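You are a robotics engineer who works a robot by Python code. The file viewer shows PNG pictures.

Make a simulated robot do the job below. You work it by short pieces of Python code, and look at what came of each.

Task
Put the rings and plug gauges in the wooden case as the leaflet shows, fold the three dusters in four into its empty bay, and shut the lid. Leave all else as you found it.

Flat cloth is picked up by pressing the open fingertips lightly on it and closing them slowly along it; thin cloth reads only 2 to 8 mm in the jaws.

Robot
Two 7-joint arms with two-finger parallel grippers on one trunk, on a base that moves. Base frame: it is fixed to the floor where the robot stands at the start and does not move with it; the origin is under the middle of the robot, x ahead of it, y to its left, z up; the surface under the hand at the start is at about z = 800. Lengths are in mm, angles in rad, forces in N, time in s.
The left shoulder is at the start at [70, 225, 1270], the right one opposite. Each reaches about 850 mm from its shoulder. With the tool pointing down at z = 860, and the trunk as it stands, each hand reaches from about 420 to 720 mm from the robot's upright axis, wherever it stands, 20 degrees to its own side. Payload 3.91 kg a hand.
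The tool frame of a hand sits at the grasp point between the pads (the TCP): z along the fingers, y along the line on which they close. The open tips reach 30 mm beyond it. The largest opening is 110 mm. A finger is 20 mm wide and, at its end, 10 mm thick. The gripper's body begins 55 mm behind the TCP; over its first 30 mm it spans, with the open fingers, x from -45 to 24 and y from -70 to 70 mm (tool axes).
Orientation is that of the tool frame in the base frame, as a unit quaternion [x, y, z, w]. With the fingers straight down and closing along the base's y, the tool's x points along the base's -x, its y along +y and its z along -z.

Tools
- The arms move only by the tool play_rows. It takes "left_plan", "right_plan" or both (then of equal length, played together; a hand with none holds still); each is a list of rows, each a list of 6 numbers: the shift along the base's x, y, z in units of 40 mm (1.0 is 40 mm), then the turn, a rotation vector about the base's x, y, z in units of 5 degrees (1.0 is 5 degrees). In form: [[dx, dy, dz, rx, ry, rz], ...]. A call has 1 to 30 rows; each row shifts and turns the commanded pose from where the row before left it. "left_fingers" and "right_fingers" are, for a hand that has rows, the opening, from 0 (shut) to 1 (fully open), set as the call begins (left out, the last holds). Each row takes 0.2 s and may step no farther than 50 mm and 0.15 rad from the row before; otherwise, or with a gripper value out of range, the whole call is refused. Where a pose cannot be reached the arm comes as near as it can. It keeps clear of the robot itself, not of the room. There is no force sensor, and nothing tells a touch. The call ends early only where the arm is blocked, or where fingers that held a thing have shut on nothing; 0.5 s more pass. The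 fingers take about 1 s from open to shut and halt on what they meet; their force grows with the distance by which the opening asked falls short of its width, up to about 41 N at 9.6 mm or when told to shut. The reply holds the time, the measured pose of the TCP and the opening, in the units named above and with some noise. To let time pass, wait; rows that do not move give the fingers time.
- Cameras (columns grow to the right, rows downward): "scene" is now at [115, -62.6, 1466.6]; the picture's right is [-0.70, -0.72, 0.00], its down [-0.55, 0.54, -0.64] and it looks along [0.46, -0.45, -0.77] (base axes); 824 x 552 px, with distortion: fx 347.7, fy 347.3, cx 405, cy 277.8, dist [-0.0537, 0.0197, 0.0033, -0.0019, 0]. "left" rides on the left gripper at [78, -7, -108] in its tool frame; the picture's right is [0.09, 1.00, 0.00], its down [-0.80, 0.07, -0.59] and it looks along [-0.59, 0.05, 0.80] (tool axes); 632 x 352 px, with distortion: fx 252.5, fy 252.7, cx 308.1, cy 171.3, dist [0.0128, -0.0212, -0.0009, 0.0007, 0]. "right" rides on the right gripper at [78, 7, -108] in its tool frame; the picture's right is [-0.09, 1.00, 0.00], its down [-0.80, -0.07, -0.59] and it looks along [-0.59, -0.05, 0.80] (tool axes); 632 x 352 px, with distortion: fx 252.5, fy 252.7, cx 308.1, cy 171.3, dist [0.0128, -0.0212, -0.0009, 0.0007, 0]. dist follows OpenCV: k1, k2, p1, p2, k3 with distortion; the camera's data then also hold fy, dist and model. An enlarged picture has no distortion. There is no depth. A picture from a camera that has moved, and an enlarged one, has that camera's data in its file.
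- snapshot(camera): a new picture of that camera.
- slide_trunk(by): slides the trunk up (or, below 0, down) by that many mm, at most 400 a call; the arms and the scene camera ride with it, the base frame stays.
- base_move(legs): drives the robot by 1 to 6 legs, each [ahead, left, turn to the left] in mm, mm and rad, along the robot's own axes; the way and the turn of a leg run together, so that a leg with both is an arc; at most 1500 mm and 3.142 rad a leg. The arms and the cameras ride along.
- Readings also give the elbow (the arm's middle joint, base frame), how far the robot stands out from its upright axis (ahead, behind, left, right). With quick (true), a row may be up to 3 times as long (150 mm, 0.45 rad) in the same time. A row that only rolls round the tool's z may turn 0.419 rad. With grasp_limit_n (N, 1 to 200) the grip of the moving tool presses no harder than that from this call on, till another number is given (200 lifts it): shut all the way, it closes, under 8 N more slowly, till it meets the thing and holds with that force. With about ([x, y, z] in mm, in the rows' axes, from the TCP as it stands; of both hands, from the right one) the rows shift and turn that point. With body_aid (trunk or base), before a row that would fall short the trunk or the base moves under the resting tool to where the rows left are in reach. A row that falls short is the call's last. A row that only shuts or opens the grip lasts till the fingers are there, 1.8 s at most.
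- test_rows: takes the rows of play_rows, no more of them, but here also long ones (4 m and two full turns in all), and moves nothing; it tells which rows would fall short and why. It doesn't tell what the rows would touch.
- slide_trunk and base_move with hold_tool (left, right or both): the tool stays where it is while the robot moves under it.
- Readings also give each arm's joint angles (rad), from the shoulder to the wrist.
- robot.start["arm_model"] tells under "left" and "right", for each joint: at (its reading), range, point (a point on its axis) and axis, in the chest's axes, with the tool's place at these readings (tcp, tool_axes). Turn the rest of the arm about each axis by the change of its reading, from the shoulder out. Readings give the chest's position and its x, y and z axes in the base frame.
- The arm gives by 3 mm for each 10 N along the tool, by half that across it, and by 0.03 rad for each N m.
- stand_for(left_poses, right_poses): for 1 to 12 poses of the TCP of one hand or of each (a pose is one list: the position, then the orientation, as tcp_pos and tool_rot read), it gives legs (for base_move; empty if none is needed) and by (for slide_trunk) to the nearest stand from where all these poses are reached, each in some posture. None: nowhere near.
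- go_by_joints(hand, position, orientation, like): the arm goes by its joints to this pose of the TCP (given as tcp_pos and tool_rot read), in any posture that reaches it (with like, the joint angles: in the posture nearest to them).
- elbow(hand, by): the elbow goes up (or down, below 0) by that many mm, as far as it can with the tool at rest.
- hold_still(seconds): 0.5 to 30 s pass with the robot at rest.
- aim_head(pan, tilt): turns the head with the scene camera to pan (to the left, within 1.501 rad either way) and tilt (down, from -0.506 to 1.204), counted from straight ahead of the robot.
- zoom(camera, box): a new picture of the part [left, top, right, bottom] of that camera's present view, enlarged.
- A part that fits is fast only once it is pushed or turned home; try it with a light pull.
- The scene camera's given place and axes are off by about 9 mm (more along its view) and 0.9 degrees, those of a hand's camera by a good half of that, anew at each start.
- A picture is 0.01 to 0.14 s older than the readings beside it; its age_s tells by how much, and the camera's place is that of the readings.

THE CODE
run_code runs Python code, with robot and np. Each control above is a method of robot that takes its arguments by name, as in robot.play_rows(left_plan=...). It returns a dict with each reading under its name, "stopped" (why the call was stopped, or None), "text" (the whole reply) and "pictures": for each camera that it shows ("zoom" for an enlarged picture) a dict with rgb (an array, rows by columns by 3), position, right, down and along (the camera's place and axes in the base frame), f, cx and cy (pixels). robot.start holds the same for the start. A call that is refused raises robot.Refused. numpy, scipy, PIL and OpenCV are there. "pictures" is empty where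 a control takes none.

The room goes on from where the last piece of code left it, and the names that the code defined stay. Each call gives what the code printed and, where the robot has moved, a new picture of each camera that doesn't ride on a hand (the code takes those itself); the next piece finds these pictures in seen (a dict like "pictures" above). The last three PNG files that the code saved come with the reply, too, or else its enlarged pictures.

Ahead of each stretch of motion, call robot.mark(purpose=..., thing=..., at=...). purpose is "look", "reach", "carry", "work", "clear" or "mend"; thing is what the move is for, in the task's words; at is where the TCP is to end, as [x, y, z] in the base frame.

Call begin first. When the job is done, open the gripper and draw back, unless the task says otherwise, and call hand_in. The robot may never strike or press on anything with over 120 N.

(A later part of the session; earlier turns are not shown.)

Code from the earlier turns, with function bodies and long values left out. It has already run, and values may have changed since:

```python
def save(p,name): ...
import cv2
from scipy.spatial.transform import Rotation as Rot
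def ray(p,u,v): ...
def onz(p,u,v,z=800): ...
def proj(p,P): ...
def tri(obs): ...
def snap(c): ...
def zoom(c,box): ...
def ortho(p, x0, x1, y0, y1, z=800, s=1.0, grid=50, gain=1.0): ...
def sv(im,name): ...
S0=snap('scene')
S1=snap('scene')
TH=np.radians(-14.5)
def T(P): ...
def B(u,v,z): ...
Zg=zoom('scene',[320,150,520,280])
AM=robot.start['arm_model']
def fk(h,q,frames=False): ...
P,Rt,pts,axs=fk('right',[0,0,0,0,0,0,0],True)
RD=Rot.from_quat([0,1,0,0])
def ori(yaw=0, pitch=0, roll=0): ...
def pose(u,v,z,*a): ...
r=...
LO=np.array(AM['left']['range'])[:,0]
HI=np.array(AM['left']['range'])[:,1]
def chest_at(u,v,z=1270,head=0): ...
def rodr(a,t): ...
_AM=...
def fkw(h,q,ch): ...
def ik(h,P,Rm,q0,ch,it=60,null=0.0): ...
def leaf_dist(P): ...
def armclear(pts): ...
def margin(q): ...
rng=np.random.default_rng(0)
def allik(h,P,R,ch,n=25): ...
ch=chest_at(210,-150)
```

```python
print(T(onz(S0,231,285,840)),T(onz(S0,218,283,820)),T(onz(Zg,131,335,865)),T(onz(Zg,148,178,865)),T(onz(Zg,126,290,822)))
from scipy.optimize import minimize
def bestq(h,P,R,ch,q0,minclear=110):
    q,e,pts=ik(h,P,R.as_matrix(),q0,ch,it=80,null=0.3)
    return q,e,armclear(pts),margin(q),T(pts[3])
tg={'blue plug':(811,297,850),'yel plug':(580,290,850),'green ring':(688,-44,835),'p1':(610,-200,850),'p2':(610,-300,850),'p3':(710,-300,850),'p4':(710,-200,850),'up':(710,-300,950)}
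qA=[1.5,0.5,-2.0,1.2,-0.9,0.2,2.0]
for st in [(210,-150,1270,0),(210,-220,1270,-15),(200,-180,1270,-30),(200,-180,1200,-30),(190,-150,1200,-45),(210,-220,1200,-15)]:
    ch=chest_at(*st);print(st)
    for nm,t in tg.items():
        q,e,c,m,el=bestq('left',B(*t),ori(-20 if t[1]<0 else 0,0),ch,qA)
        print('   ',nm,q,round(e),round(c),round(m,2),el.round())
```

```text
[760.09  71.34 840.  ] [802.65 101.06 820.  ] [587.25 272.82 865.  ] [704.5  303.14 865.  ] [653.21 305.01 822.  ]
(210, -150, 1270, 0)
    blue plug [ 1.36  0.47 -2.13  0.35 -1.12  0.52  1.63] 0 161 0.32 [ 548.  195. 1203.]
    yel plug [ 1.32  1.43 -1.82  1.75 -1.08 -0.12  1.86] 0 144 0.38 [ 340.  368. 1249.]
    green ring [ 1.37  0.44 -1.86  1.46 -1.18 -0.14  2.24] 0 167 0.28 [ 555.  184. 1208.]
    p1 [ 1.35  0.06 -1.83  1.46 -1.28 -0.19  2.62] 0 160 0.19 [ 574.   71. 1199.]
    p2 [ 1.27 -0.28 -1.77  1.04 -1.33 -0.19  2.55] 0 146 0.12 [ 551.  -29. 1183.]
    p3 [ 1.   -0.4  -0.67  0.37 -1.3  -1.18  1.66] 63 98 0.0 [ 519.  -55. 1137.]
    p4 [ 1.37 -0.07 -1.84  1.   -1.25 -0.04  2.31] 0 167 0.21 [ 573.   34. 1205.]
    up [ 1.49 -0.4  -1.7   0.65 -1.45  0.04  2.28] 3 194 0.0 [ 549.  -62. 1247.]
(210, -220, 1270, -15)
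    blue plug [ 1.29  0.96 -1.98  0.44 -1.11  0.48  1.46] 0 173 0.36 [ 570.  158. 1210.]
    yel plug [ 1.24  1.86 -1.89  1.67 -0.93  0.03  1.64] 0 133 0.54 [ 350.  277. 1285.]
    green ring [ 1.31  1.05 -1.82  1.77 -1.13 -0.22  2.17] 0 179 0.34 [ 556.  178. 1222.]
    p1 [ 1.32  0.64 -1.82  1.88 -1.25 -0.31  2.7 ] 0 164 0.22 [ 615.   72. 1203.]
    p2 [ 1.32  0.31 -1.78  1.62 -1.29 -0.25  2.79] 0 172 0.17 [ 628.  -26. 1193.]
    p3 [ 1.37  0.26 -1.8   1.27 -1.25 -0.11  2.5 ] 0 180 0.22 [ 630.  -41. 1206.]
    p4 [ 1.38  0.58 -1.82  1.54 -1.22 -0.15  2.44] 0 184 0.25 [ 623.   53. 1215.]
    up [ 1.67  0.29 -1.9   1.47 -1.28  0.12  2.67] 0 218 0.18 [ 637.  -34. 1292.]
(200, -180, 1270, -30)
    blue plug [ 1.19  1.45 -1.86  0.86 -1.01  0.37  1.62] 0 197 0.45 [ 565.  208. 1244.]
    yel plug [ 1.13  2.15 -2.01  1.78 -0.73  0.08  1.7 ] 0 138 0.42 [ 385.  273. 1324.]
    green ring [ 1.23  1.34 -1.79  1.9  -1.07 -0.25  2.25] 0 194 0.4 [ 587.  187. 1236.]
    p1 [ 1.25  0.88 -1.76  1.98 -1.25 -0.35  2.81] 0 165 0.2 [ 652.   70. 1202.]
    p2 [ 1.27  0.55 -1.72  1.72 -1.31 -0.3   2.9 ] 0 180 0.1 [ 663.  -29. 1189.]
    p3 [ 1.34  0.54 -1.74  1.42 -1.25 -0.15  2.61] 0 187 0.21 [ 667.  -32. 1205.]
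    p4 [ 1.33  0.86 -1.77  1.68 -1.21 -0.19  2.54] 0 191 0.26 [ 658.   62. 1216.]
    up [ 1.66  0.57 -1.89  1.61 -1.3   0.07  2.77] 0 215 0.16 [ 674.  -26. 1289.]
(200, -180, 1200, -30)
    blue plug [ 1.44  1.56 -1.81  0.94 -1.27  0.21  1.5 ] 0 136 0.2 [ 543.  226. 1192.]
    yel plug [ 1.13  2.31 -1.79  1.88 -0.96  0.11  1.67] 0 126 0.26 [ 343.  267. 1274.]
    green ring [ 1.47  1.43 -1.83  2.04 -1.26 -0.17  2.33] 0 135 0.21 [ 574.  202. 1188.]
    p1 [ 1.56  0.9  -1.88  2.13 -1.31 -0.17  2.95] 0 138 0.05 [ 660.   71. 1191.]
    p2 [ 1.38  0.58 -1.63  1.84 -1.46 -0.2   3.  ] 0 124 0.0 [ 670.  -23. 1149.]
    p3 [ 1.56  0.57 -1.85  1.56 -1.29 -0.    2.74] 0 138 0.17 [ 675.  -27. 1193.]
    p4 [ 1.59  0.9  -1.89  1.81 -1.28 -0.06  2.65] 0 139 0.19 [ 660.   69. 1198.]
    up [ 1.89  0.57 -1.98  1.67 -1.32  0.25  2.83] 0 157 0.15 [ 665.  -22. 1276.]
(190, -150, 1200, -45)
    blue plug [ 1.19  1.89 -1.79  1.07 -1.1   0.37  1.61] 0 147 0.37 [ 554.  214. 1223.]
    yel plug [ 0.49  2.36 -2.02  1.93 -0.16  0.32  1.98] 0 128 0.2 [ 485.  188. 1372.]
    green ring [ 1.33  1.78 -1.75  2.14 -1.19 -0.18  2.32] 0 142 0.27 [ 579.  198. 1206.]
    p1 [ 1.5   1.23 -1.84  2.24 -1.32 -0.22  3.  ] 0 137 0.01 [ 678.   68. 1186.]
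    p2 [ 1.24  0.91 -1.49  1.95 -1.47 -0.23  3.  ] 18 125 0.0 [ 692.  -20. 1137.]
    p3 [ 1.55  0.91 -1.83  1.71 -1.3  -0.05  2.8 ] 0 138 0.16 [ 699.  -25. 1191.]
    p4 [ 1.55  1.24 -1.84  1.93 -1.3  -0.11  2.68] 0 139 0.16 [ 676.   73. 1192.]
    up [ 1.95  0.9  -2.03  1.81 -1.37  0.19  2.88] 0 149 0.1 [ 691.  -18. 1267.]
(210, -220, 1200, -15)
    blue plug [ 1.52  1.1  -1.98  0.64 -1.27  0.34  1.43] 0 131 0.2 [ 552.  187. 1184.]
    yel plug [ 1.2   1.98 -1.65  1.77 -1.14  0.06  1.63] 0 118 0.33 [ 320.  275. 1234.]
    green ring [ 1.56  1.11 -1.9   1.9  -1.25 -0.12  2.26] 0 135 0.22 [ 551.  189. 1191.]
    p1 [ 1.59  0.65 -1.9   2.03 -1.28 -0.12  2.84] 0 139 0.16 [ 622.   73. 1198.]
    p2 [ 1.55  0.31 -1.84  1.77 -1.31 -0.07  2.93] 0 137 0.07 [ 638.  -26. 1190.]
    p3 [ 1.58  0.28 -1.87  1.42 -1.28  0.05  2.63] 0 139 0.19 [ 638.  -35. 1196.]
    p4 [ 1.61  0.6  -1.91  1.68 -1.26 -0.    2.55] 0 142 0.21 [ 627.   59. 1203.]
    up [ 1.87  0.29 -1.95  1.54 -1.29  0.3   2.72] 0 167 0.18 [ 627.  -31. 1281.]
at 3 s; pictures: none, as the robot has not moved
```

```python
print('wall foot',T(onz(S1,337,156,0)),T(onz(S1,350,140,0)),T(onz(S1,368,126,0)))
ST={}
def upd(r):
    for k,v in r.items():
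        if k not in('pictures','text'): ST[k]=v
    return r
upd(r if False else robot.start); 
def cur(h): return np.array(ST[h+'_tcp_pos'],float),Rot.from_quat(ST[h+'_tool_rot'])
def chest(): return np.array(ST['chest position'],float),np.array(ST['chest axes'],float).T
def ypr(R):
    e=(Rot.from_euler('z',-TH)*R*RD.inv()).as_euler('ZYX',degrees=True);return np.array([e[0],-e[1],e[2]])
def show(hs=('left','right')):
    for h in hs:
        p,R=cur(h);print(h,'uvz',T(p).round(1),'ypr',ypr(R).round(1),'open',ST[h+'_opening'],'q',np.array(ST[h+'_joint angles']).round(2),'elbow',T(ST[h+'_elbow']).round())
    print('t',ST['time'],'stopped',ST['stopped'],'chest',T(ST['chest position']).round(1),'head',np.degrees(ST['robot x, y, heading'][2]-TH).round(1))
def dense(start,wps,blend=40):
    # waypoints (pos,Rot[,speed mm/row]); corners rounded
    Ps=[start[0]]+[np.array(w[0],float) for w in wps];Rs=[start[1]]+[w[1] for w in wps];sp=[w[2] if len(w)>2 else None for w in wps]
    n=len(wps)
    def at(s):
        i=min(int(s),n-1);f=s-i
        return Ps[i]+f*(Ps[i+1]-Ps[i]),Rot.from_rotvec(f*(Rs[i+1]*Rs[i].inv()).as_rotvec())*Rs[i]
    L=[max(np.linalg.norm(Ps[i+1]-Ps[i]),1e-6) for i in range(n)]
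    out=[]
    for s in np.linspace(0,n,60*n+1):
        p,R=at(s);k=int(round(s))
        if blend and 0<k<n:
            b=min(blend,0.45*L[k-1],0.45*L[k]);d=(s-k)*(L[k-1] if s<k else L[k])
            if abs(d)<b:
                t=(d+b)/(2*b);a=Ps[k]+(Ps[k-1]-Ps[k])*b/L[k-1];c=Ps[k]+(Ps[k+1]-Ps[k])*b/L[k]
                p=(1-t)**2*a+2*t*(1-t)*Ps[k]+t*t*c
        out.append((p,R,sp[min(int(s),n-1)]))
    return out
def timed(D,v=42,w=0.13,n=None,ease=1.5):
    c=[0.]
    for a,b in zip(D[:-1],D[1:]):
        c.append(c[-1]+max(np.linalg.norm(b[0]-a[0])/(a[2] or v),(b[1]*a[1].inv()).magnitude()/w,1e-9))
    c=np.array(c);tot=c[-1]
    N=n or max(1,int(np.ceil(tot+ease)))
    e=min(ease,N/2) if N>1 else 0
    def prof(t):
        if e==0:return t/N
        A=N-e
        if t<e:return t*t/(2*e)/A
        if t>N-e:return 1-(N-t)**2/(2*e)/A
        return (t-e/2)/A
    out=[]
    for k in range(1,N+1):
        x=prof(k)*tot;i=min(max(np.searchsorted(c,x)-1,0),len(D)-2);f=np.clip((x-c[i])/(c[i+1]-c[i]),0,1)
        out.append((D[i][0]+f*(D[i+1][0]-D[i][0]),Rot.from_rotvec(f*(D[i+1][1]*D[i][1].inv()).as_rotvec())*D[i][1]))
    return out
def torows(start,poses):
    rows=[];p,R=start
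    for P,Q in poses:
        rows.append([float(x) for x in np.r_[(P-p)/40,np.degrees((Q*R.inv()).as_rotvec())/5]]);p,R=P,Q
    return rows
def W(u,v,z,yaw=0,pitch=0,roll=0,s=None): return (B(u,v,z),ori(yaw,pitch,roll),s)
def plan(left=None,right=None,v=42,w=0.13,blend=40,ease=1.5):
    Ds={h:dense(cur(h),x,blend) for h,x in(('left',left),('right',right)) if x}
    N=max(len(timed(D,v,w,ease=ease)) for D in Ds.values())
    return {h:timed(D,v,w,N,ease) for h,D in Ds.items()}
def play(PL,lf=None,rf=None,test=False,**kw):
    rows={h:torows(cur(h),P) for h,P in PL.items()};N=len(next(iter(rows.values())))
    if test:
        k=int(np.ceil(N/30));a={h+'_plan':torows(cur(h),P[k-1::k][:29]+([P[-1]] if N%k or N//k>29 else [])) for h,P in PL.items()}
        t=robot.test_rows(**a)['text'];print('test',N,'rows:',t);return t
    for i in range(0,N,30):
        a={h+'_plan':R[i:i+30] for h,R in rows.items()}
        if lf is not None:a['left_fingers']=float(lf)/110
        if rf is not None:a['right_fingers']=float(rf)/110
        r=upd(robot.play_rows(**a,**kw))
        if r['stopped'] or 'short' in r['text']: print('!!',r['text']);break
    return r
def move(left=None,right=None,lf=None,rf=None,v=42,w=0.13,blend=40,test=False,ease=1.5,**kw):
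    return play(plan(left,right,v,w,blend,ease),lf,rf,test,**kw)
def mark(purpose,thing,P): robot.mark(purpose=purpose,thing=thing,at=[float(x) for x in P])
def drive(u,v,head,test=False,**kw):
    x,y,h=ST['robot x, y, heading'];d=B(u,v,0)[:2]-[x,y];dh=TH+np.radians(head)-h
    # arc leg: constant body velocity
    c,s=np.cos(h),np.sin(h);d=np.array([c*d[0]+s*d[1],-s*d[0]+c*d[1]])
    if abs(dh)>1e-4:
        M=np.array([[np.sin(dh),np.cos(dh)-1],[1-np.cos(dh),np.sin(dh)]])/dh;d=np.linalg.solve(M,d)
    leg=[float(d[0]),float(d[1]),float(dh)]
    if test:return leg
    return upd(robot.base_move(legs=[leg],**kw))
print(drive(205,-220,-15,True))
p,R=cur('left')
mark('reach','rings',B(560,-350,1150))
move(left=[(p+[0,0,80],R)]);show()
r=drive(205,-220,-15);print(r['text']);show()
```

```text
wall foot [ 1670.88 -2218.31     0.  ] [ 1713.17 -2498.94     0.  ] [ 1699.49 -2802.35     0.  ]
[210.6988928163569, -222.29024834004886, -0.5128721293383272]
left uvz [ 369.4   60.3 1152.3] ypr [14.5 -0.1  0.1] open 109.9 q [ 2.68  0.03 -2.18  1.95 -0.61  0.84 -2.72] elbow [ 153.  264. 1534.]
right uvz [ 429.3 -332.6 1074.2] ypr [14.5 -0.2  0.1] open 109.9 q [ 0.27  2.04 -0.31  2.16 -1.3   0.36  2.07] elbow [ 176. -466. 1400.]
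t 5.3 stopped None chest [   4.    -1.6 1270. ] head 14.4
time: 8.0
left_tcp_pos: [455.3, -482.1, 1151.8]
left_tool_rot: [0.25, 0.968, 0.001, -0.001]
left_opening: 109.9
left_joint angles: [2.681, 0.03, -2.183, 1.948, -0.606, 0.841, -2.717]
left_elbow: [437.0, -185.0, 1534.0]
right_tcp_pos: [228.9, -808.9, 1073.8]
right_tool_rot: [0.249, 0.969, 0.002, -0.002]
right_opening: 109.9
right_joint angles: [0.269, 2.039, -0.311, 2.159, -1.3, 0.365, 2.073]
right_elbow: [-47.0, -732.0, 1400.0]
trunk travel left (down, up): [-765.0, 175.0]
robot x, y, heading: [145.3, -269.7, -0.503]
stands out: [420.0, 260.0, 290.0, 580.0]
chest position: [146.6, -277.0, 1269.9]
chest axes: [[0.8762, -0.482, -0.003], [0.482, 0.8762, 0.0027], [0.0014, -0.0038, 1.0]]
head pan, tilt: [0.0, 1.0]
left uvz [ 561.5 -352.7 1151.8] ypr [-14.5  -0.1   0.1] open 109.9 q [ 2.68  0.03 -2.18  1.95 -0.61  0.84 -2.72] elbow [ 469.  -70. 1534.]
right uvz [ 424.1 -725.8 1073.8] ypr [-14.3  -0.3   0.2] open 109.9 q [ 0.27  2.04 -0.31  2.16 -1.3   0.36  2.07] elbow [ 138. -720. 1400.]
t 8.0 stopped None chest [ 211.3 -231.5 1269.9] head -14.3
at 8 s; pictures: scene
```

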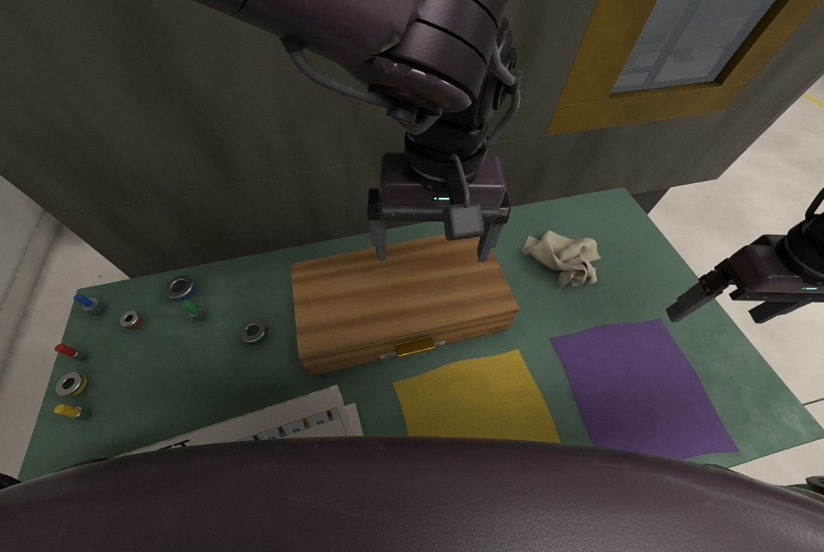

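```python
def orthoT(p,u0,u1,v0,v1,z=800,s=1.0,grid=50,gain=1.3):
    q=dict(p)
    for k in('position','right','down','along'): q[k]=T(p[k])
    return ortho(q,u0,u1,v0,v1,z,s,grid,gain)
S3=snap('scene');L3=snap('left');R3=snap('right')
X,e=tri([(S3,717,178),(S1,368,126),(S0,601,143)]);print('wall corner',T(X),e)
sv(orthoT(S3,180,950,-1100,400,s=0.9),'o1.png')
save(L3,'l.png');save(R3,'r.png')
```

```text
wall corner [  929.06 -1491.48   697.93] [4.97 5.6  3.78]
at 8 s; pictures: o1.png, l.png, r.png
```

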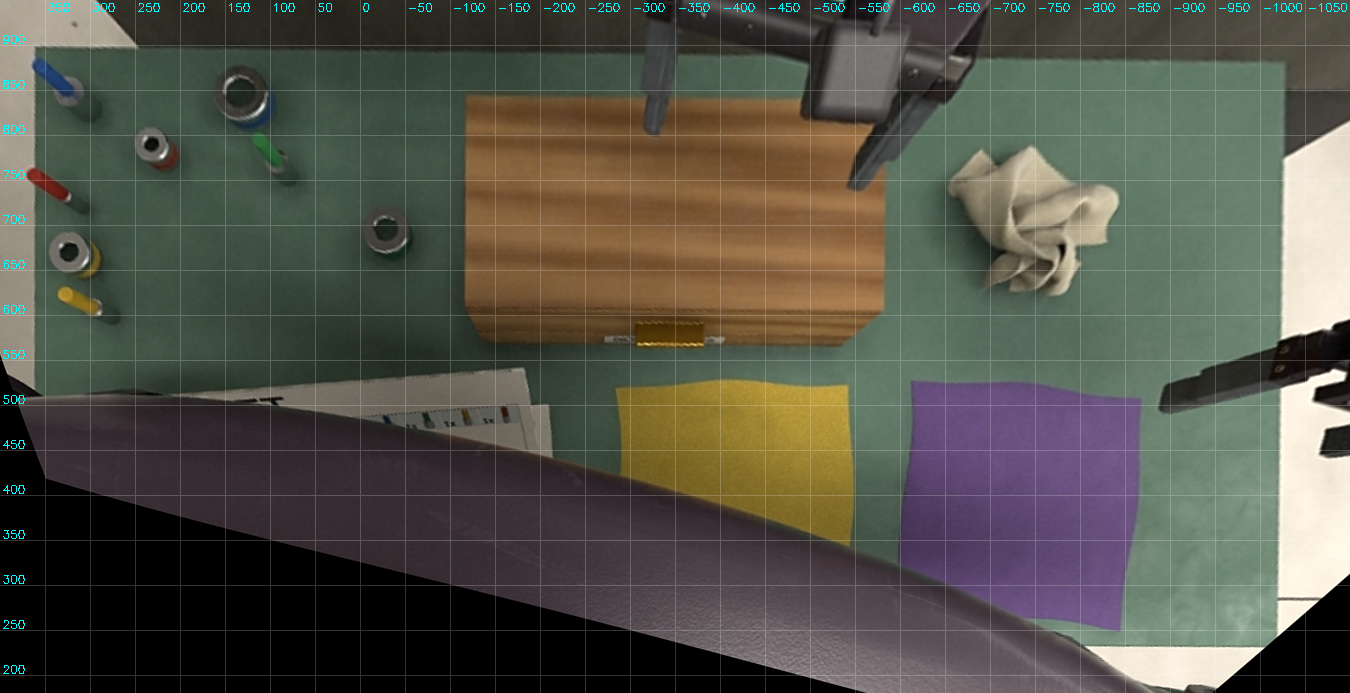

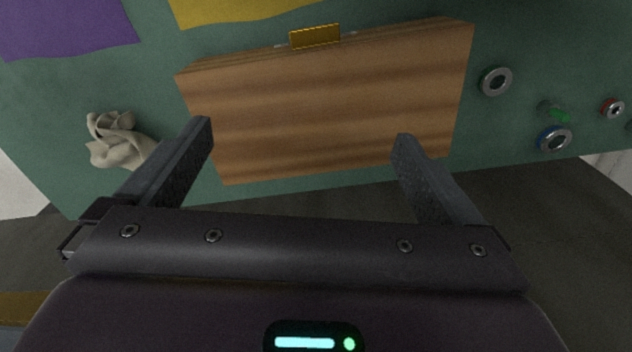

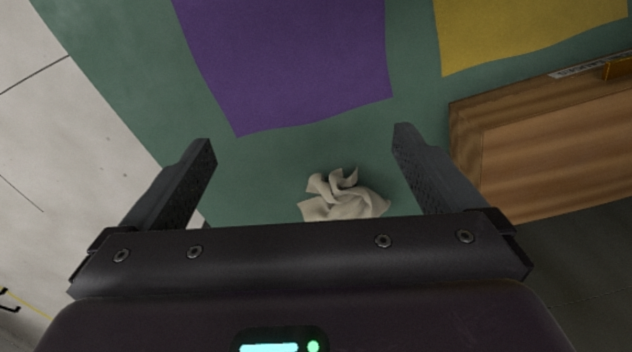

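```python
A1=zoom('left',[160,0,490,190]);A2=zoom('right',[430,30,632,230]);A3=zoom('scene',[275,220,535,390])
save(A1,'z1.png');save(A2,'z2.png');save(A3,'z3.png')
```

```text
at 8 s; pictures: z1.png, z2.png, z3.png
```

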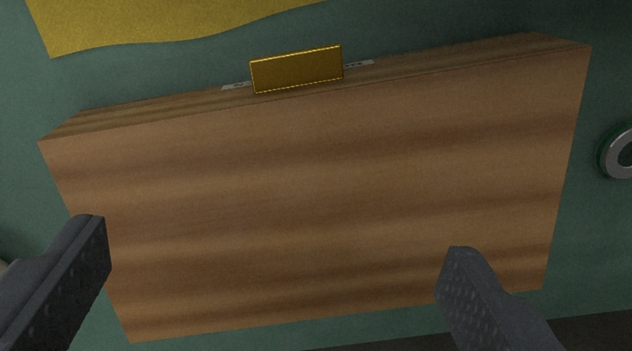

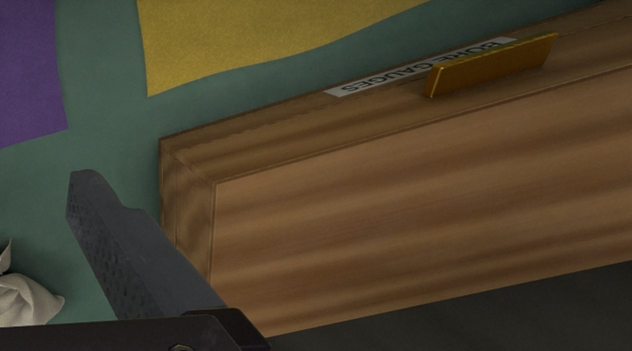

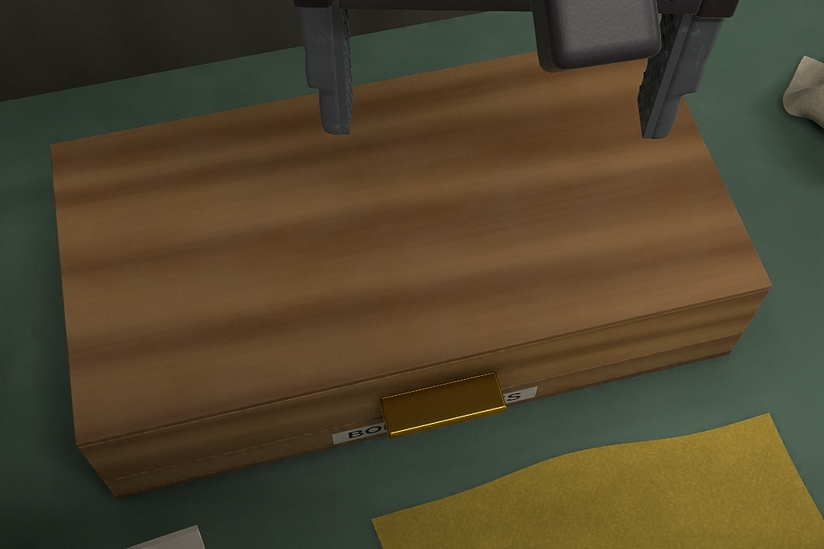

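```python
np.set_printoptions(precision=1)
D={'top front right':[(A1,38,142),(A2,216,184),(A3,772,286)],'bot front right':[(A1,80,111),(A2,160,139),(A3,730,354)],
'top front left':[(A1,591,47),(A3,77,444)],'bot front left':[(A1,529,32),(A3,115,496)],'top back left':[(A1,543,290),(A3,51,145)],
'tab out right':[(A1,250,61),(A2,441,68),(A3,505,404)],'tab out left':[(A1,341,45),(A2,558,35),(A3,390,433)],'tab in right':[(A1,255,93),(A2,432,97),(A3,497,373)],'tab in left':[(A1,343,78),(A2,543,66),(A3,382,398)],
'yel back right':[(A1,50,58),(A2,148,97),(A3,770,413)]}
for n,o in D.items():
    X,e=tri(o);print(n,T(X),e)
for n,(p,u,v) in {'L top back right':(A1,131,343),'L top back left':(A1,543,290),'L tfl':(A1,591,47),'L tfr':(A1,38,142)}.items(): print(n,T(onz(p,u,v,895)))
print('seam',[ (z,T(onz(A2,176,154,z))) for z in (825,830,835,840)])
```

```text
top front right [ 561.5 -538.9  896.8] [5.5 3.  4.9]
bot front right [ 561.3 -538.9  802.5] [6.8 3.9 6. ]
top front left [ 559.3 -144.3  909.9] [4.1 4.1]
bot front left [ 559.8 -144.1  816.8] [5.8 5.8]
top back left [ 758.  -142.2  903.3] [3.5 3.5]
tab out right [ 539.5 -372.8  866. ] [6.6 2.4 5.5]
tab out left [ 539.9 -304.9  866.6] [6.4 2.9 4.5]
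tab in right [ 560.3 -373.5  866.8] [5.3 2.5 3.8]
tab in left [ 561.4 -305.3  866.7] [5.8 2.5 4.2]
yel back right [ 517.3 -547.4  801.3] [7.3 4.  6.2]
L top back right [ 758.3 -542.6  895. ]
L top back left [ 759.9 -139.   895. ]
L tfl [ 558.9 -139.1  895. ]
L tfr [ 556.7 -542.   895. ]
seam [(825, array([ 572.2, -536.8,  825. ])), (830, array([ 569.1, -539.1,  830. ])), (835, array([ 566. , -541.4,  835. ])), (840, array([ 562.9, -543.6,  840. ]))]
at 8 s; pictures: none, as the robot has not moved
```

```python
def hires(c,k=3,box=None):
    Wd,Hh=(824,552) if c=='scene' else (632,352)
    x0,y0,x1,y1=box or (0,0,Wd,Hh)
    base=snap(c);f=base['f']*k;cx=(base['cx']-x0)*k;cy=(base['cy']-y0)*k
    out=np.zeros((int((y1-y0)*k),int((x1-x0)*k),3),np.uint8);best=np.zeros(out.shape[:2],np.float32)
    tw,th=Wd/k,Hh/k
    nx=int(np.ceil((x1-x0)/(tw*0.97)-1e-6));ny=int(np.ceil((y1-y0)/(th*0.97)-1e-6));zs=[]
    for i in range(nx):
        for j in range(ny):
            a=x0+(x1-x0-tw)*(i/(nx-1) if nx>1 else .5);b=y0+(y1-y0-th)*(j/(ny-1) if ny>1 else .5)
            a=np.clip(a,0,Wd-tw);b=np.clip(b,0,Hh-th)
            z=zoom(c,[a,b,a+tw,b+th]);zs.append(z)
            s=f/z['f'];M=np.array([[s,0,cx-s*z['cx']],[0,s,cy-s*z['cy']]])
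            im=cv2.warpAffine(np.asarray(z['rgb']).astype(np.uint8),M,out.shape[1::-1],flags=cv2.INTER_CUBIC,borderMode=cv2.BORDER_REPLICATE)
            h_,w_=z['rgb'].shape[:2];yy,xx=np.mgrid[:h_,:w_];wt=(np.minimum(np.minimum(xx,w_-1-xx),np.minimum(yy,h_-1-yy))+1).astype(np.float32)
            wt=cv2.warpAffine(wt,M,out.shape[1::-1]);m=wt>best;out[m]=im[m];best[m]=wt[m]
    d={kk:np.mean([np.array(z[kk],float) for z in zs],0) for kk in('position','right','down','along')}
    d.update(rgb=out,f=f,cx=cx,cy=cy,cam=c)
    if c!='scene': d['tcp']=cur(c)
    return d
HL={};HR={};HS={}
HL[0]=hires('left');HR[0]=hires('right');HS[0]=hires('scene',2)
save(HL[0],'l.png')
def simq(h,poses,null=0.05):
    q=np.array(ST[h+'_joint angles']);ch=chest();out=[]
    for P,R in poses:
        q,e,pts=ik(h,P,R.as_matrix(),q,ch,it=25,null=null);out.append((q,e,armclear(pts),T(pts[3])))
    return out
wps=[W(600,-230,1150,75),W(640,-110,1140,165),W(670,0,1120,255),W(720,110,1080,345)]
PL=plan(left=wps);play(PL,test=True)
for o in simq('left',PL['left'])[::5]:print(o[0].round(2).tolist(),round(o[1]),round(o[2]),o[3].round())
```

```text
test 50 rows: left hand would fall short: row 19, 20, 21, 22, 23, 24, 25 (row 19: joint 3, 5 at its end (1 is at the shoulder); short by 5.0 mm and 0.052 rad; another posture of the arm reaches the last pose; with body_aid the robot looks for a place from which the rows are in reach)
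[2.64, 0.04, -2.16, 1.93, -0.67, 0.83, -2.72] 0 245 [ 480.  -69. 1529.]
[2.46, 0.28, -2.01, 2.01, -1.05, 0.71, -2.31] 0 245 [ 533.  -11. 1493.]
[2.41, 0.46, -1.98, 2.09, -1.2, 0.65, -1.8] 0 245 [ 545.   40. 1471.]
[2.44, 0.62, -2.04, 2.14, -1.26, 0.61, -1.29] 0 245 [ 538.   85. 1458.]
[2.47, 0.76, -2.12, 2.17, -1.33, 0.58, -0.8] 0 245 [ 525.  125. 1443.]
[2.51, 0.9, -2.21, 2.17, -1.4, 0.53, -0.32] 0 245 [ 510.  160. 1424.]
[2.56, 1.02, -2.29, 2.14, -1.47, 0.48, 0.16] 0 245 [ 495.  187. 1404.]
[2.69, 1.09, -2.49, 2.1, -1.47, 0.44, 0.65] 0 245 [ 474.  205. 1397.]
[2.67, 1.14, -2.57, 1.98, -1.47, 0.37, 1.14] 12 245 [ 472.  214. 1383.]
[2.58, 1.2, -2.57, 1.83, -1.47, 0.3, 1.62] 24 245 [ 475.  221. 1363.]
at 8 s; pictures: scene, l.png
```

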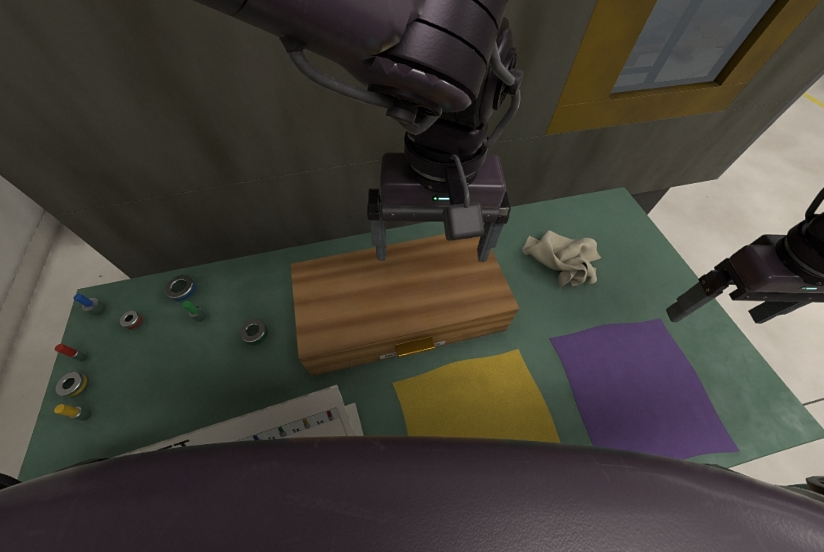

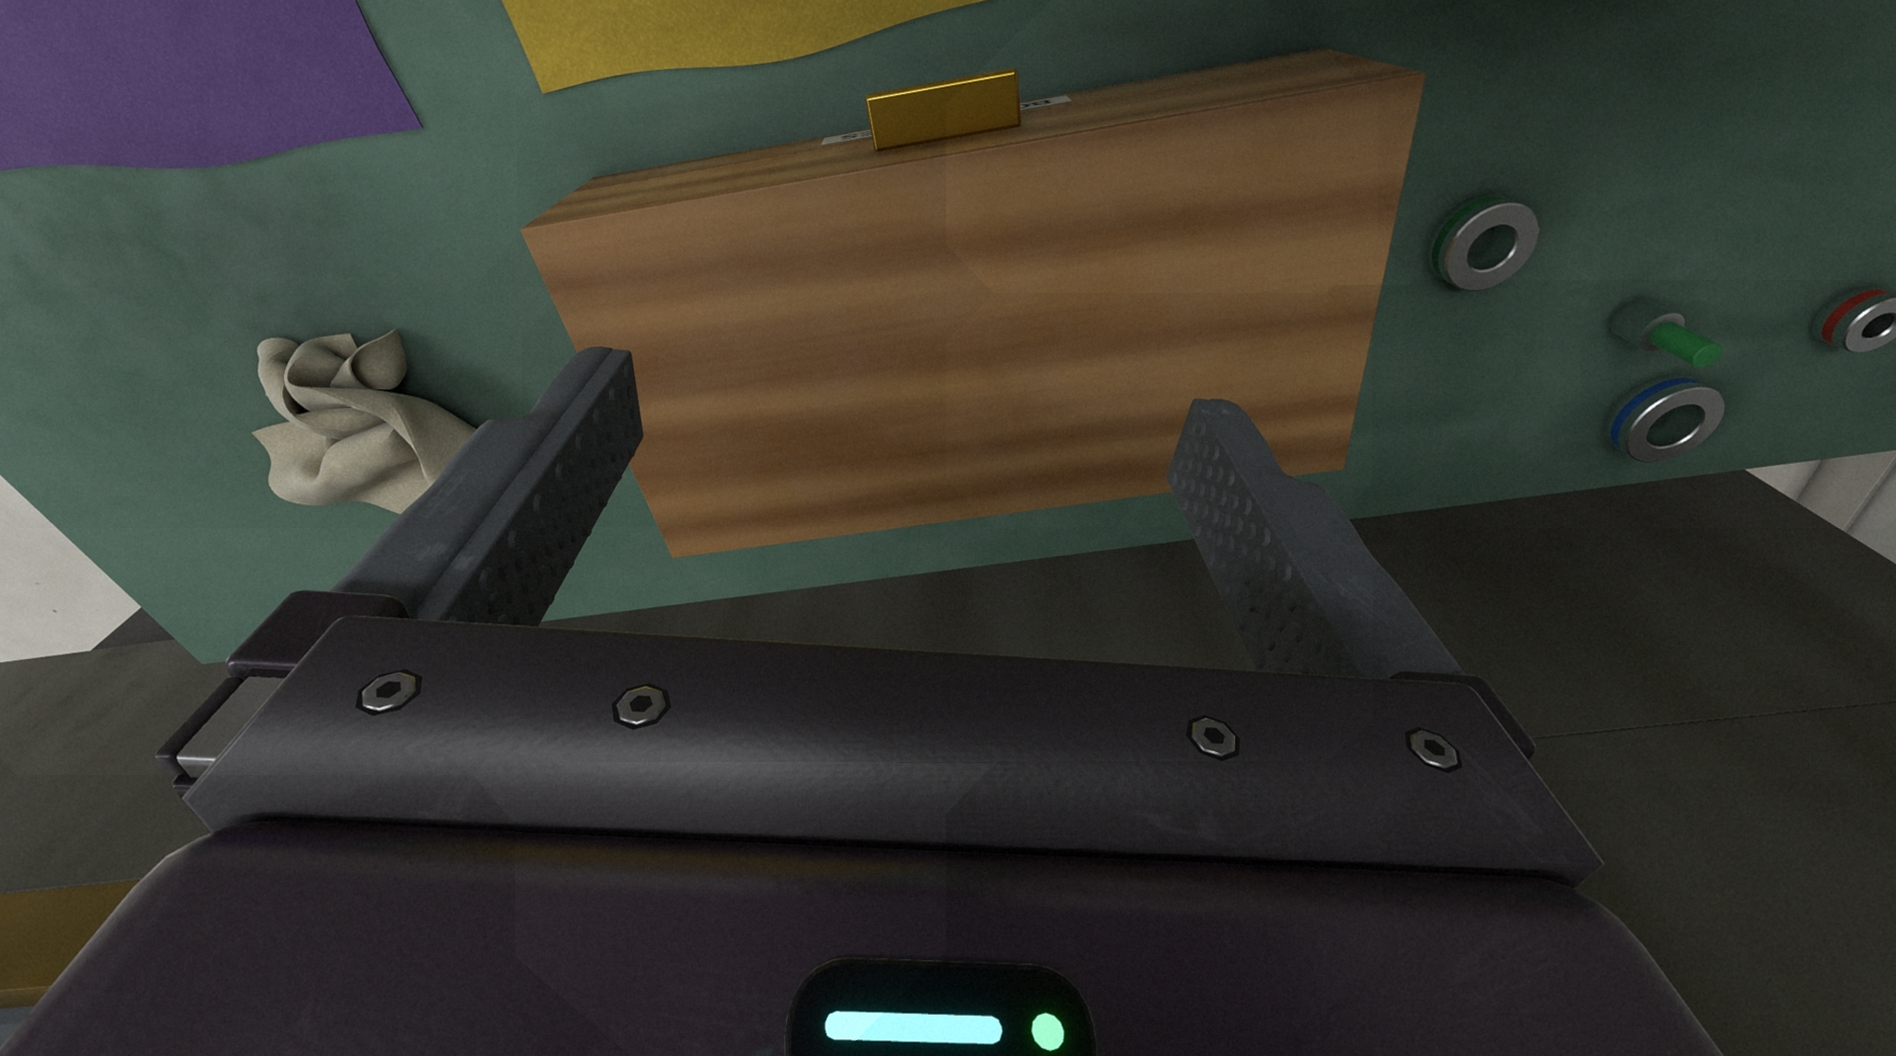

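```python
wps=[W(650,-290,1030,80),W(690,-130,1000,200),W(740,60,990,340)]
PL=plan(left=wps,w=0.145);play(PL,test=True)
for o in simq('left',PL['left'],0.3)[::4]:print(o[0].round(2).tolist(),round(o[1]),round(o[2]),o[3].round())
```

```text
test 45 rows: every row is in reach
[2.57, 0.07, -2.1, 1.92, -0.78, 0.8, -2.76] 0 245 [ 497.  -67. 1518.]
[2.31, 0.18, -2.01, 1.89, -1.05, 0.6, -2.4] 0 245 [ 560.  -48. 1465.]
[2.15, 0.26, -2.02, 1.86, -1.13, 0.45, -1.96] 0 237 [ 591.  -32. 1423.]
[2.04, 0.35, -2.04, 1.85, -1.17, 0.34, -1.51] 0 229 [ 606.   -8. 1392.]
[2.01, 0.48, -2.05, 1.89, -1.19, 0.28, -1.03] 0 228 [ 607.   29. 1378.]
[1.99, 0.62, -2.07, 1.93, -1.22, 0.23, -0.57] 0 233 [ 601.   69. 1365.]
[1.97, 0.75, -2.08, 1.95, -1.25, 0.19, -0.12] 0 238 [ 589.  106. 1352.]
[1.96, 0.88, -2.09, 1.94, -1.29, 0.15, 0.32] 0 237 [ 573.  139. 1339.]
[1.96, 1.0, -2.09, 1.92, -1.32, 0.13, 0.75] 0 235 [ 553.  168. 1328.]
[1.95, 1.11, -2.09, 1.87, -1.36, 0.11, 1.17] 0 233 [ 534.  191. 1317.]
[1.94, 1.2, -2.08, 1.79, -1.39, 0.09, 1.58] 0 231 [ 516.  207. 1307.]
[1.92, 1.25, -2.06, 1.72, -1.41, 0.09, 1.92] 0 228 [ 505.  217. 1300.]
at 8 s; pictures: scene
```

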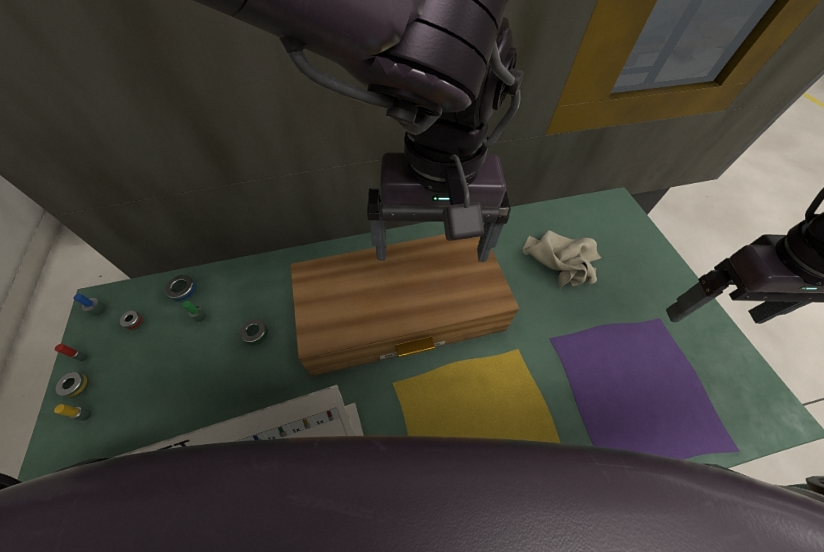

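```python
HU,HZ,TV=762,836,-340
def lidpose(phi,pitch,back=0,rad=215,up=28,s=None):
    a=np.radians(phi);u=HU-rad*np.cos(a)+up*np.sin(a);z=HZ+rad*np.sin(a)+up*np.cos(a)
    R=ori(0,pitch);return (B(u,TV,z)-R.apply([0,0,22+back]),R,s)
arc=[lidpose(f,50-40*f/105) for f in np.linspace(0,105,15)]
wr=[W(430,-520,1030,-5,25),lidpose(0,50,80)]+arc
PL=plan(right=wr,v=30,blend=10);play(PL,test=True)
for o in simq('right',PL['right'],0.3)[::3]:print(o[0].round(2).tolist(),round(o[1]),round(o[2]),o[3].round())
```

```text
test 32 rows: right hand would fall short: row 3, 4, 5, 6, 7, 8, 9, 10, 11, 12, 13, 14, 15, 16 (row 3: joint 4, 5 at its end (1 is at the shoulder); short by 58.0 mm and 0.14 rad; no clear posture reaches the last pose from here; it does with the base 71.0 mm ahead and 71.0 to the left; it does with the tool turned by [0.244, -0.07, 0.052] rad about the base axes; with body_aid the robot looks for a place from which the rows are in reach)
[0.2, 2.18, -0.34, 2.2, -1.11, 0.41, 2.13] 0 401 [ 146. -703. 1436.]
[0.61, 1.92, -0.54, 2.51, -1.23, 0.12, 2.3] 0 401 [ 112. -730. 1356.]
[2.97, 1.62, -2.57, 2.51, -1.47, -0.07, 2.36] 168 401 [ 162. -758. 1264.]
[2.86, 2.57, -2.57, 2.51, -1.47, -0.71, 1.42] 262 389 [ 127. -617. 1029.]
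[2.88, 2.57, -2.57, 2.51, -1.47, -1.16, 0.22] 737 401 [ 131. -618. 1028.]
[2.09, 2.57, -2.57, 2.51, -0.84, -0.19, 0.96] 293 353 [ -20. -580. 1133.]
[2.44, 2.57, -2.57, 2.51, -1.19, -0.34, 1.22] 298 356 [  36. -594. 1072.]
[2.97, 2.57, -2.57, 2.5, -1.47, -1.01, 0.44] 681 401 [ 153. -624. 1025.]
[2.97, 2.57, -2.57, 2.51, -1.47, -1.08, 0.43] 713 401 [ 153. -624. 1025.]
[2.97, 2.57, -2.57, 2.51, -1.47, -1.05, 0.45] 744 401 [ 153. -624. 1025.]
[2.97, 2.57, -2.57, 2.51, -1.47, -1.05, 0.4] 820 401 [ 153. -624. 1025.]
at 8 s; pictures: scene
```

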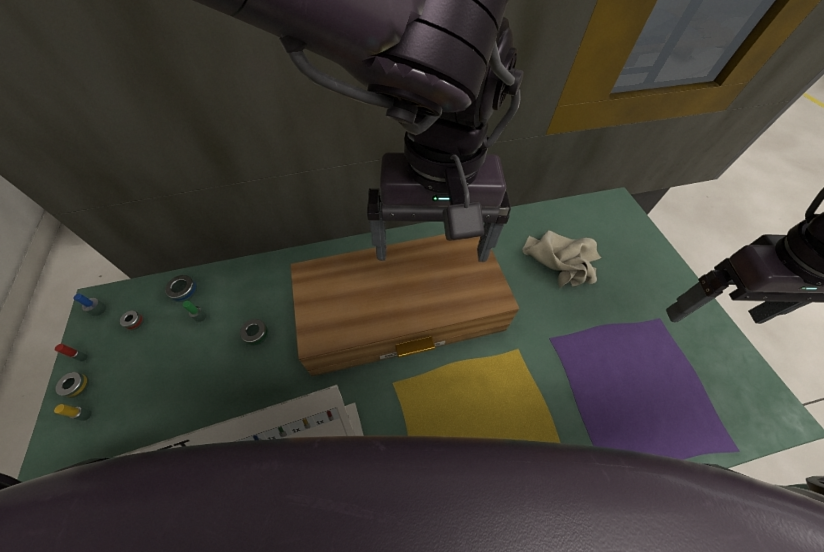

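```python
ch=chest()
for f in (0,30,60,90,105):
    for p in (0,10,20,30,40,50):
        P,R,_=lidpose(f,p);o=allik('right',P,R,ch,14)
        o=[x for x in o if x[0][2]>1000]
        if o:
            b=max(o,key=lambda x:x[3]);print(f,p,len(o),b[0].round(),b[1].round(2).tolist(),round(b[3],2))
        else: print(f,p,None)
```

```text
0 0 2 [ 479. -609. 1220.] [1.41, 0.32, -1.81, 1.86, -1.33, -0.23, 2.85] 0.14
0 10 2 [ 495. -487. 1391.] [2.04, -0.11, -2.48, 2.07, -0.56, -0.12, -2.99] 0.01
0 20 2 [ 437. -631. 1145.] [1.11, 0.44, -1.62, 2.05, -1.45, -0.82, 2.88] 0.02
0 30 9 [ 239. -623. 1016.] [0.2, 0.59, -1.26, 2.19, 0.61, -1.39, 0.48] 0.32
0 40 4 [ 303. -649. 1048.] [0.53, 0.63, -1.76, 2.17, 1.07, -1.25, 0.45] 0.34
0 50 8 [  98. -522. 1002.] [-0.41, 0.35, -0.95, 2.17, 0.85, -0.65, -0.2] 0.35
30 0 3 [ 437. -462. 1479.] [2.41, -0.14, -2.52, 1.97, -0.34, 0.46, -2.98] 0.02
30 10 3 [ 479. -618. 1273.] [1.59, 0.36, -1.65, 1.98, -1.46, -0.19, 2.94] 0.01
30 20 None
30 30 4 [ 333. -613. 1034.] [0.53, 0.46, -1.32, 2.25, 0.99, -1.77, 0.17] 0.24
30 40 1 [ 270. -632. 1026.] [0.31, 0.59, -1.07, 2.34, 0.03, -1.52, 0.93] 0.17
30 50 3 [ 419. -658. 1156.] [1.17, 0.54, -2.15, 2.31, 1.17, -1.46, 0.72] 0.2
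60 0 3 [ 469. -525. 1428.] [2.16, 0.05, -2.18, 1.57, -1.0, 0.59, 2.83] 0.17
60 10 5 [ 488. -589. 1326.] [1.77, 0.25, -1.65, 1.64, -1.46, 0.03, 2.72] 0.01
60 20 7 [ 464. -584. 1398.] [2.05, 0.25, -1.96, 1.87, -1.11, 0.02, 2.93] 0.07
60 30 6 [ 379. -546. 1028.] [0.59, 0.19, -0.97, 2.03, 0.81, -1.9, -0.0] 0.11
60 40 4 [ 472. -627. 1286.] [1.63, 0.39, -1.62, 2.05, -1.39, -0.65, 2.94] 0.06
60 50 4 [ 317. -598. 1019.] [0.43, 0.42, -0.9, 2.22, -0.08, -1.48, 0.87] 0.3
90 0 1 [ 512. -436. 1337.] [1.84, -0.28, -2.07, 0.61, -1.47, 0.61, 2.17] 0.0
90 10 6 [ 498. -498. 1380.] [1.98, -0.06, -2.08, 1.12, -1.15, 0.45, 2.55] 0.32
90 20 2 [ 468. -472. 1099.] [0.91, -0.13, -0.86, 1.32, 1.21, -2.01, -0.57] 0.0
90 30 4 [ 406. -451. 1034.] [0.58, -0.16, -0.53, 1.64, 0.04, -1.72, 0.29] 0.24
90 40 6 [ 389. -478. 1021.] [0.54, -0.05, -0.7, 1.74, 0.42, -1.56, 0.07] 0.36
90 50 9 [ 369. -524. 1016.] [0.51, 0.12, -0.73, 1.84, 0.01, -1.38, 0.54] 0.52
105 0 1 [ 520. -432. 1269.] [1.5, -0.35, -0.03, 0.07, -0.88, -1.57, 0.98] 0.03
105 10 4 [ 481. -414. 1127.] [0.97, -0.36, -0.4, 0.95, 0.41, -1.81, -0.12] 0.05
105 20 4 [ 508. -496. 1351.] [1.88, -0.07, -2.04, 1.01, -1.08, 0.25, 2.49] 0.33
105 30 7 [ 500. -530. 1358.] [1.9, 0.04, -2.02, 1.26, -0.96, -0.0, 2.6] 0.4
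105 40 5 [ 498. -568. 1322.] [1.77, 0.17, -1.86, 1.41, -0.96, -0.35, 2.53] 0.47
105 50 7 [ 442. -574. 1099.] [0.91, 0.23, -0.91, 1.55, -0.76, -1.13, 1.51] 0.63
at 8 s; pictures: none, as the robot has not moved
```

```python
def lidpose(phi,pitch,back=0,rad=215,up=28,s=None,yaw=180):
    a=np.radians(phi);u=HU-rad*np.cos(a)+up*np.sin(a);z=HZ+rad*np.sin(a)+up*np.cos(a)
    R=ori(0,pitch)*Rot.from_euler('z',-yaw,degrees=True);return (B(u,TV,z)-R.apply([0,0,22+back]),R,s)
for p0,p1 in((20,20),(15,25),(30,20)):
    arc=[lidpose(f,p0+(p1-p0)*f/105) for f in np.linspace(0,105,15)]
    wl=[W(570,-340,1060,80),lidpose(0,p0,80)]+arc
    PL=plan(left=wl,v=30,w=0.145,blend=10);play(PL,test=True)
    for o in simq('left',PL['left'],0.3)[::5]:print(o[0].round(2).tolist(),round(o[1]),round(o[2]),o[3].round())
```

```text
test 41 rows: every row is in reach
[2.58, 0.06, -2.1, 1.92, -0.78, 0.8, -2.76] 0 245 [ 497.  -68. 1518.]
[2.3, 0.13, -1.94, 1.91, -1.07, 0.59, -2.17] 0 245 [ 559.  -63. 1464.]
[2.17, 0.15, -1.94, 1.92, -1.1, 0.46, -1.47] 0 221 [ 582.  -65. 1433.]
[2.06, 0.15, -1.93, 2.04, -1.1, 0.19, -0.66] 0 174 [ 598.  -67. 1405.]
[2.01, -0.01, -1.98, 2.1, -1.13, -0.04, 0.23] 0 134 [ 592. -116. 1392.]
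[1.8, -0.16, -2.08, 1.96, -1.23, -0.24, 0.77] 0 126 [ 594. -163. 1326.]
[2.04, -0.02, -2.04, 1.97, -1.17, -0.03, 0.61] 0 161 [ 589. -117. 1397.]
[2.11, 0.13, -2.05, 1.68, -1.19, 0.14, 0.19] 0 245 [ 591.  -72. 1415.]
[1.89, 0.08, -2.02, 1.13, -1.23, 0.12, -0.26] 0 238 [ 613.  -91. 1355.]
test 41 rows: every row is in reach
[2.58, 0.06, -2.1, 1.92, -0.78, 0.8, -2.76] 0 245 [ 497.  -68. 1518.]
[2.3, 0.13, -1.94, 1.91, -1.07, 0.59, -2.17] 0 245 [ 559.  -63. 1464.]
[2.17, 0.15, -1.94, 1.92, -1.1, 0.46, -1.48] 0 222 [ 582.  -65. 1433.]
[2.06, 0.15, -1.94, 2.01, -1.1, 0.23, -0.69] 0 180 [ 597.  -68. 1406.]
[2.0, 0.04, -1.97, 2.06, -1.12, 0.02, 0.15] 0 142 [ 598. -103. 1388.]
[1.79, -0.09, -2.05, 1.95, -1.19, -0.18, 0.68] 0 129 [ 604. -141. 1326.]
[2.02, 0.0, -2.03, 1.96, -1.16, -0.0, 0.59] 0 164 [ 593. -112. 1394.]
[2.11, 0.12, -2.05, 1.7, -1.19, 0.11, 0.21] 0 245 [ 591.  -73. 1416.]
[1.88, 0.12, -1.99, 1.22, -1.22, -0.01, -0.21] 0 237 [ 615.  -82. 1355.]
test 42 rows: every row is in reach
[2.58, 0.06, -2.1, 1.92, -0.78, 0.8, -2.76] 0 245 [ 497.  -68. 1518.]
[2.3, 0.13, -1.94, 1.91, -1.07, 0.6, -2.18] 0 245 [ 559.  -63. 1465.]
[2.17, 0.15, -1.94, 1.92, -1.1, 0.47, -1.49] 0 222 [ 581.  -65. 1434.]
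[2.06, 0.16, -1.92, 2.08, -1.09, 0.13, -0.68] 0 168 [ 598.  -65. 1406.]
[2.04, -0.09, -1.98, 2.16, -1.15, -0.16, 0.29] 0 122 [ 581. -137. 1398.]
[1.86, -0.37, -2.09, 1.99, -1.34, -0.27, 1.03] 0 123 [ 558. -213. 1339.]
[2.02, -0.16, -2.07, 2.0, -1.22, -0.16, 0.78] 0 138 [ 577. -156. 1388.]
[2.13, 0.1, -2.05, 1.79, -1.18, 0.07, 0.32] 0 245 [ 586.  -80. 1423.]
[1.91, 0.1, -2.02, 1.19, -1.22, 0.13, -0.22] 0 239 [ 612.  -87. 1362.]
at 8 s; pictures: scene
```

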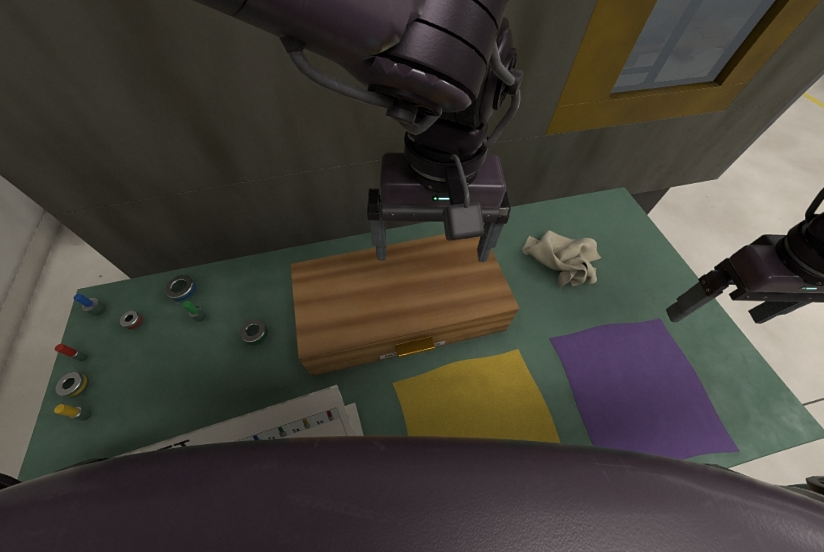

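```python
mark('reach','lid',lidpose(0,20,90)[0])
move(left=[W(560,-340,1060,85)],w=0.145,ease=1);show(['left'])
HL[1]=hires('left')
move(left=[lidpose(0,20,90)],w=0.145,lf=95,ease=1);show(['left'])
HL[2]=hires('left')
save(HL[1],'l1.png');save(HL[2],'l2.png')
```

```text
left uvz [ 559.3 -338.7 1060.2] ypr [85.2  0.2 -0.1] open 109.9 q [ 2.3  0.1 -2.1  2.  -0.9  0.5 -1.1] elbow [ 559.  -72. 1462.]
t 11.0 stopped None chest [ 211.3 -230.4 1270.3] head -14.3
left uvz [ 509.2 -339.4  968.4] ypr [-180.   -19.9    0. ] open 94.8 q [ 2.  -0.2 -2.   2.1 -1.2 -0.1  0.9] elbow [ 573. -165. 1384.]
t 13.9 stopped None chest [ 211.3 -230.7 1269.9] head -14.3
at 14 s; pictures: scene, l1.png, l2.png
```

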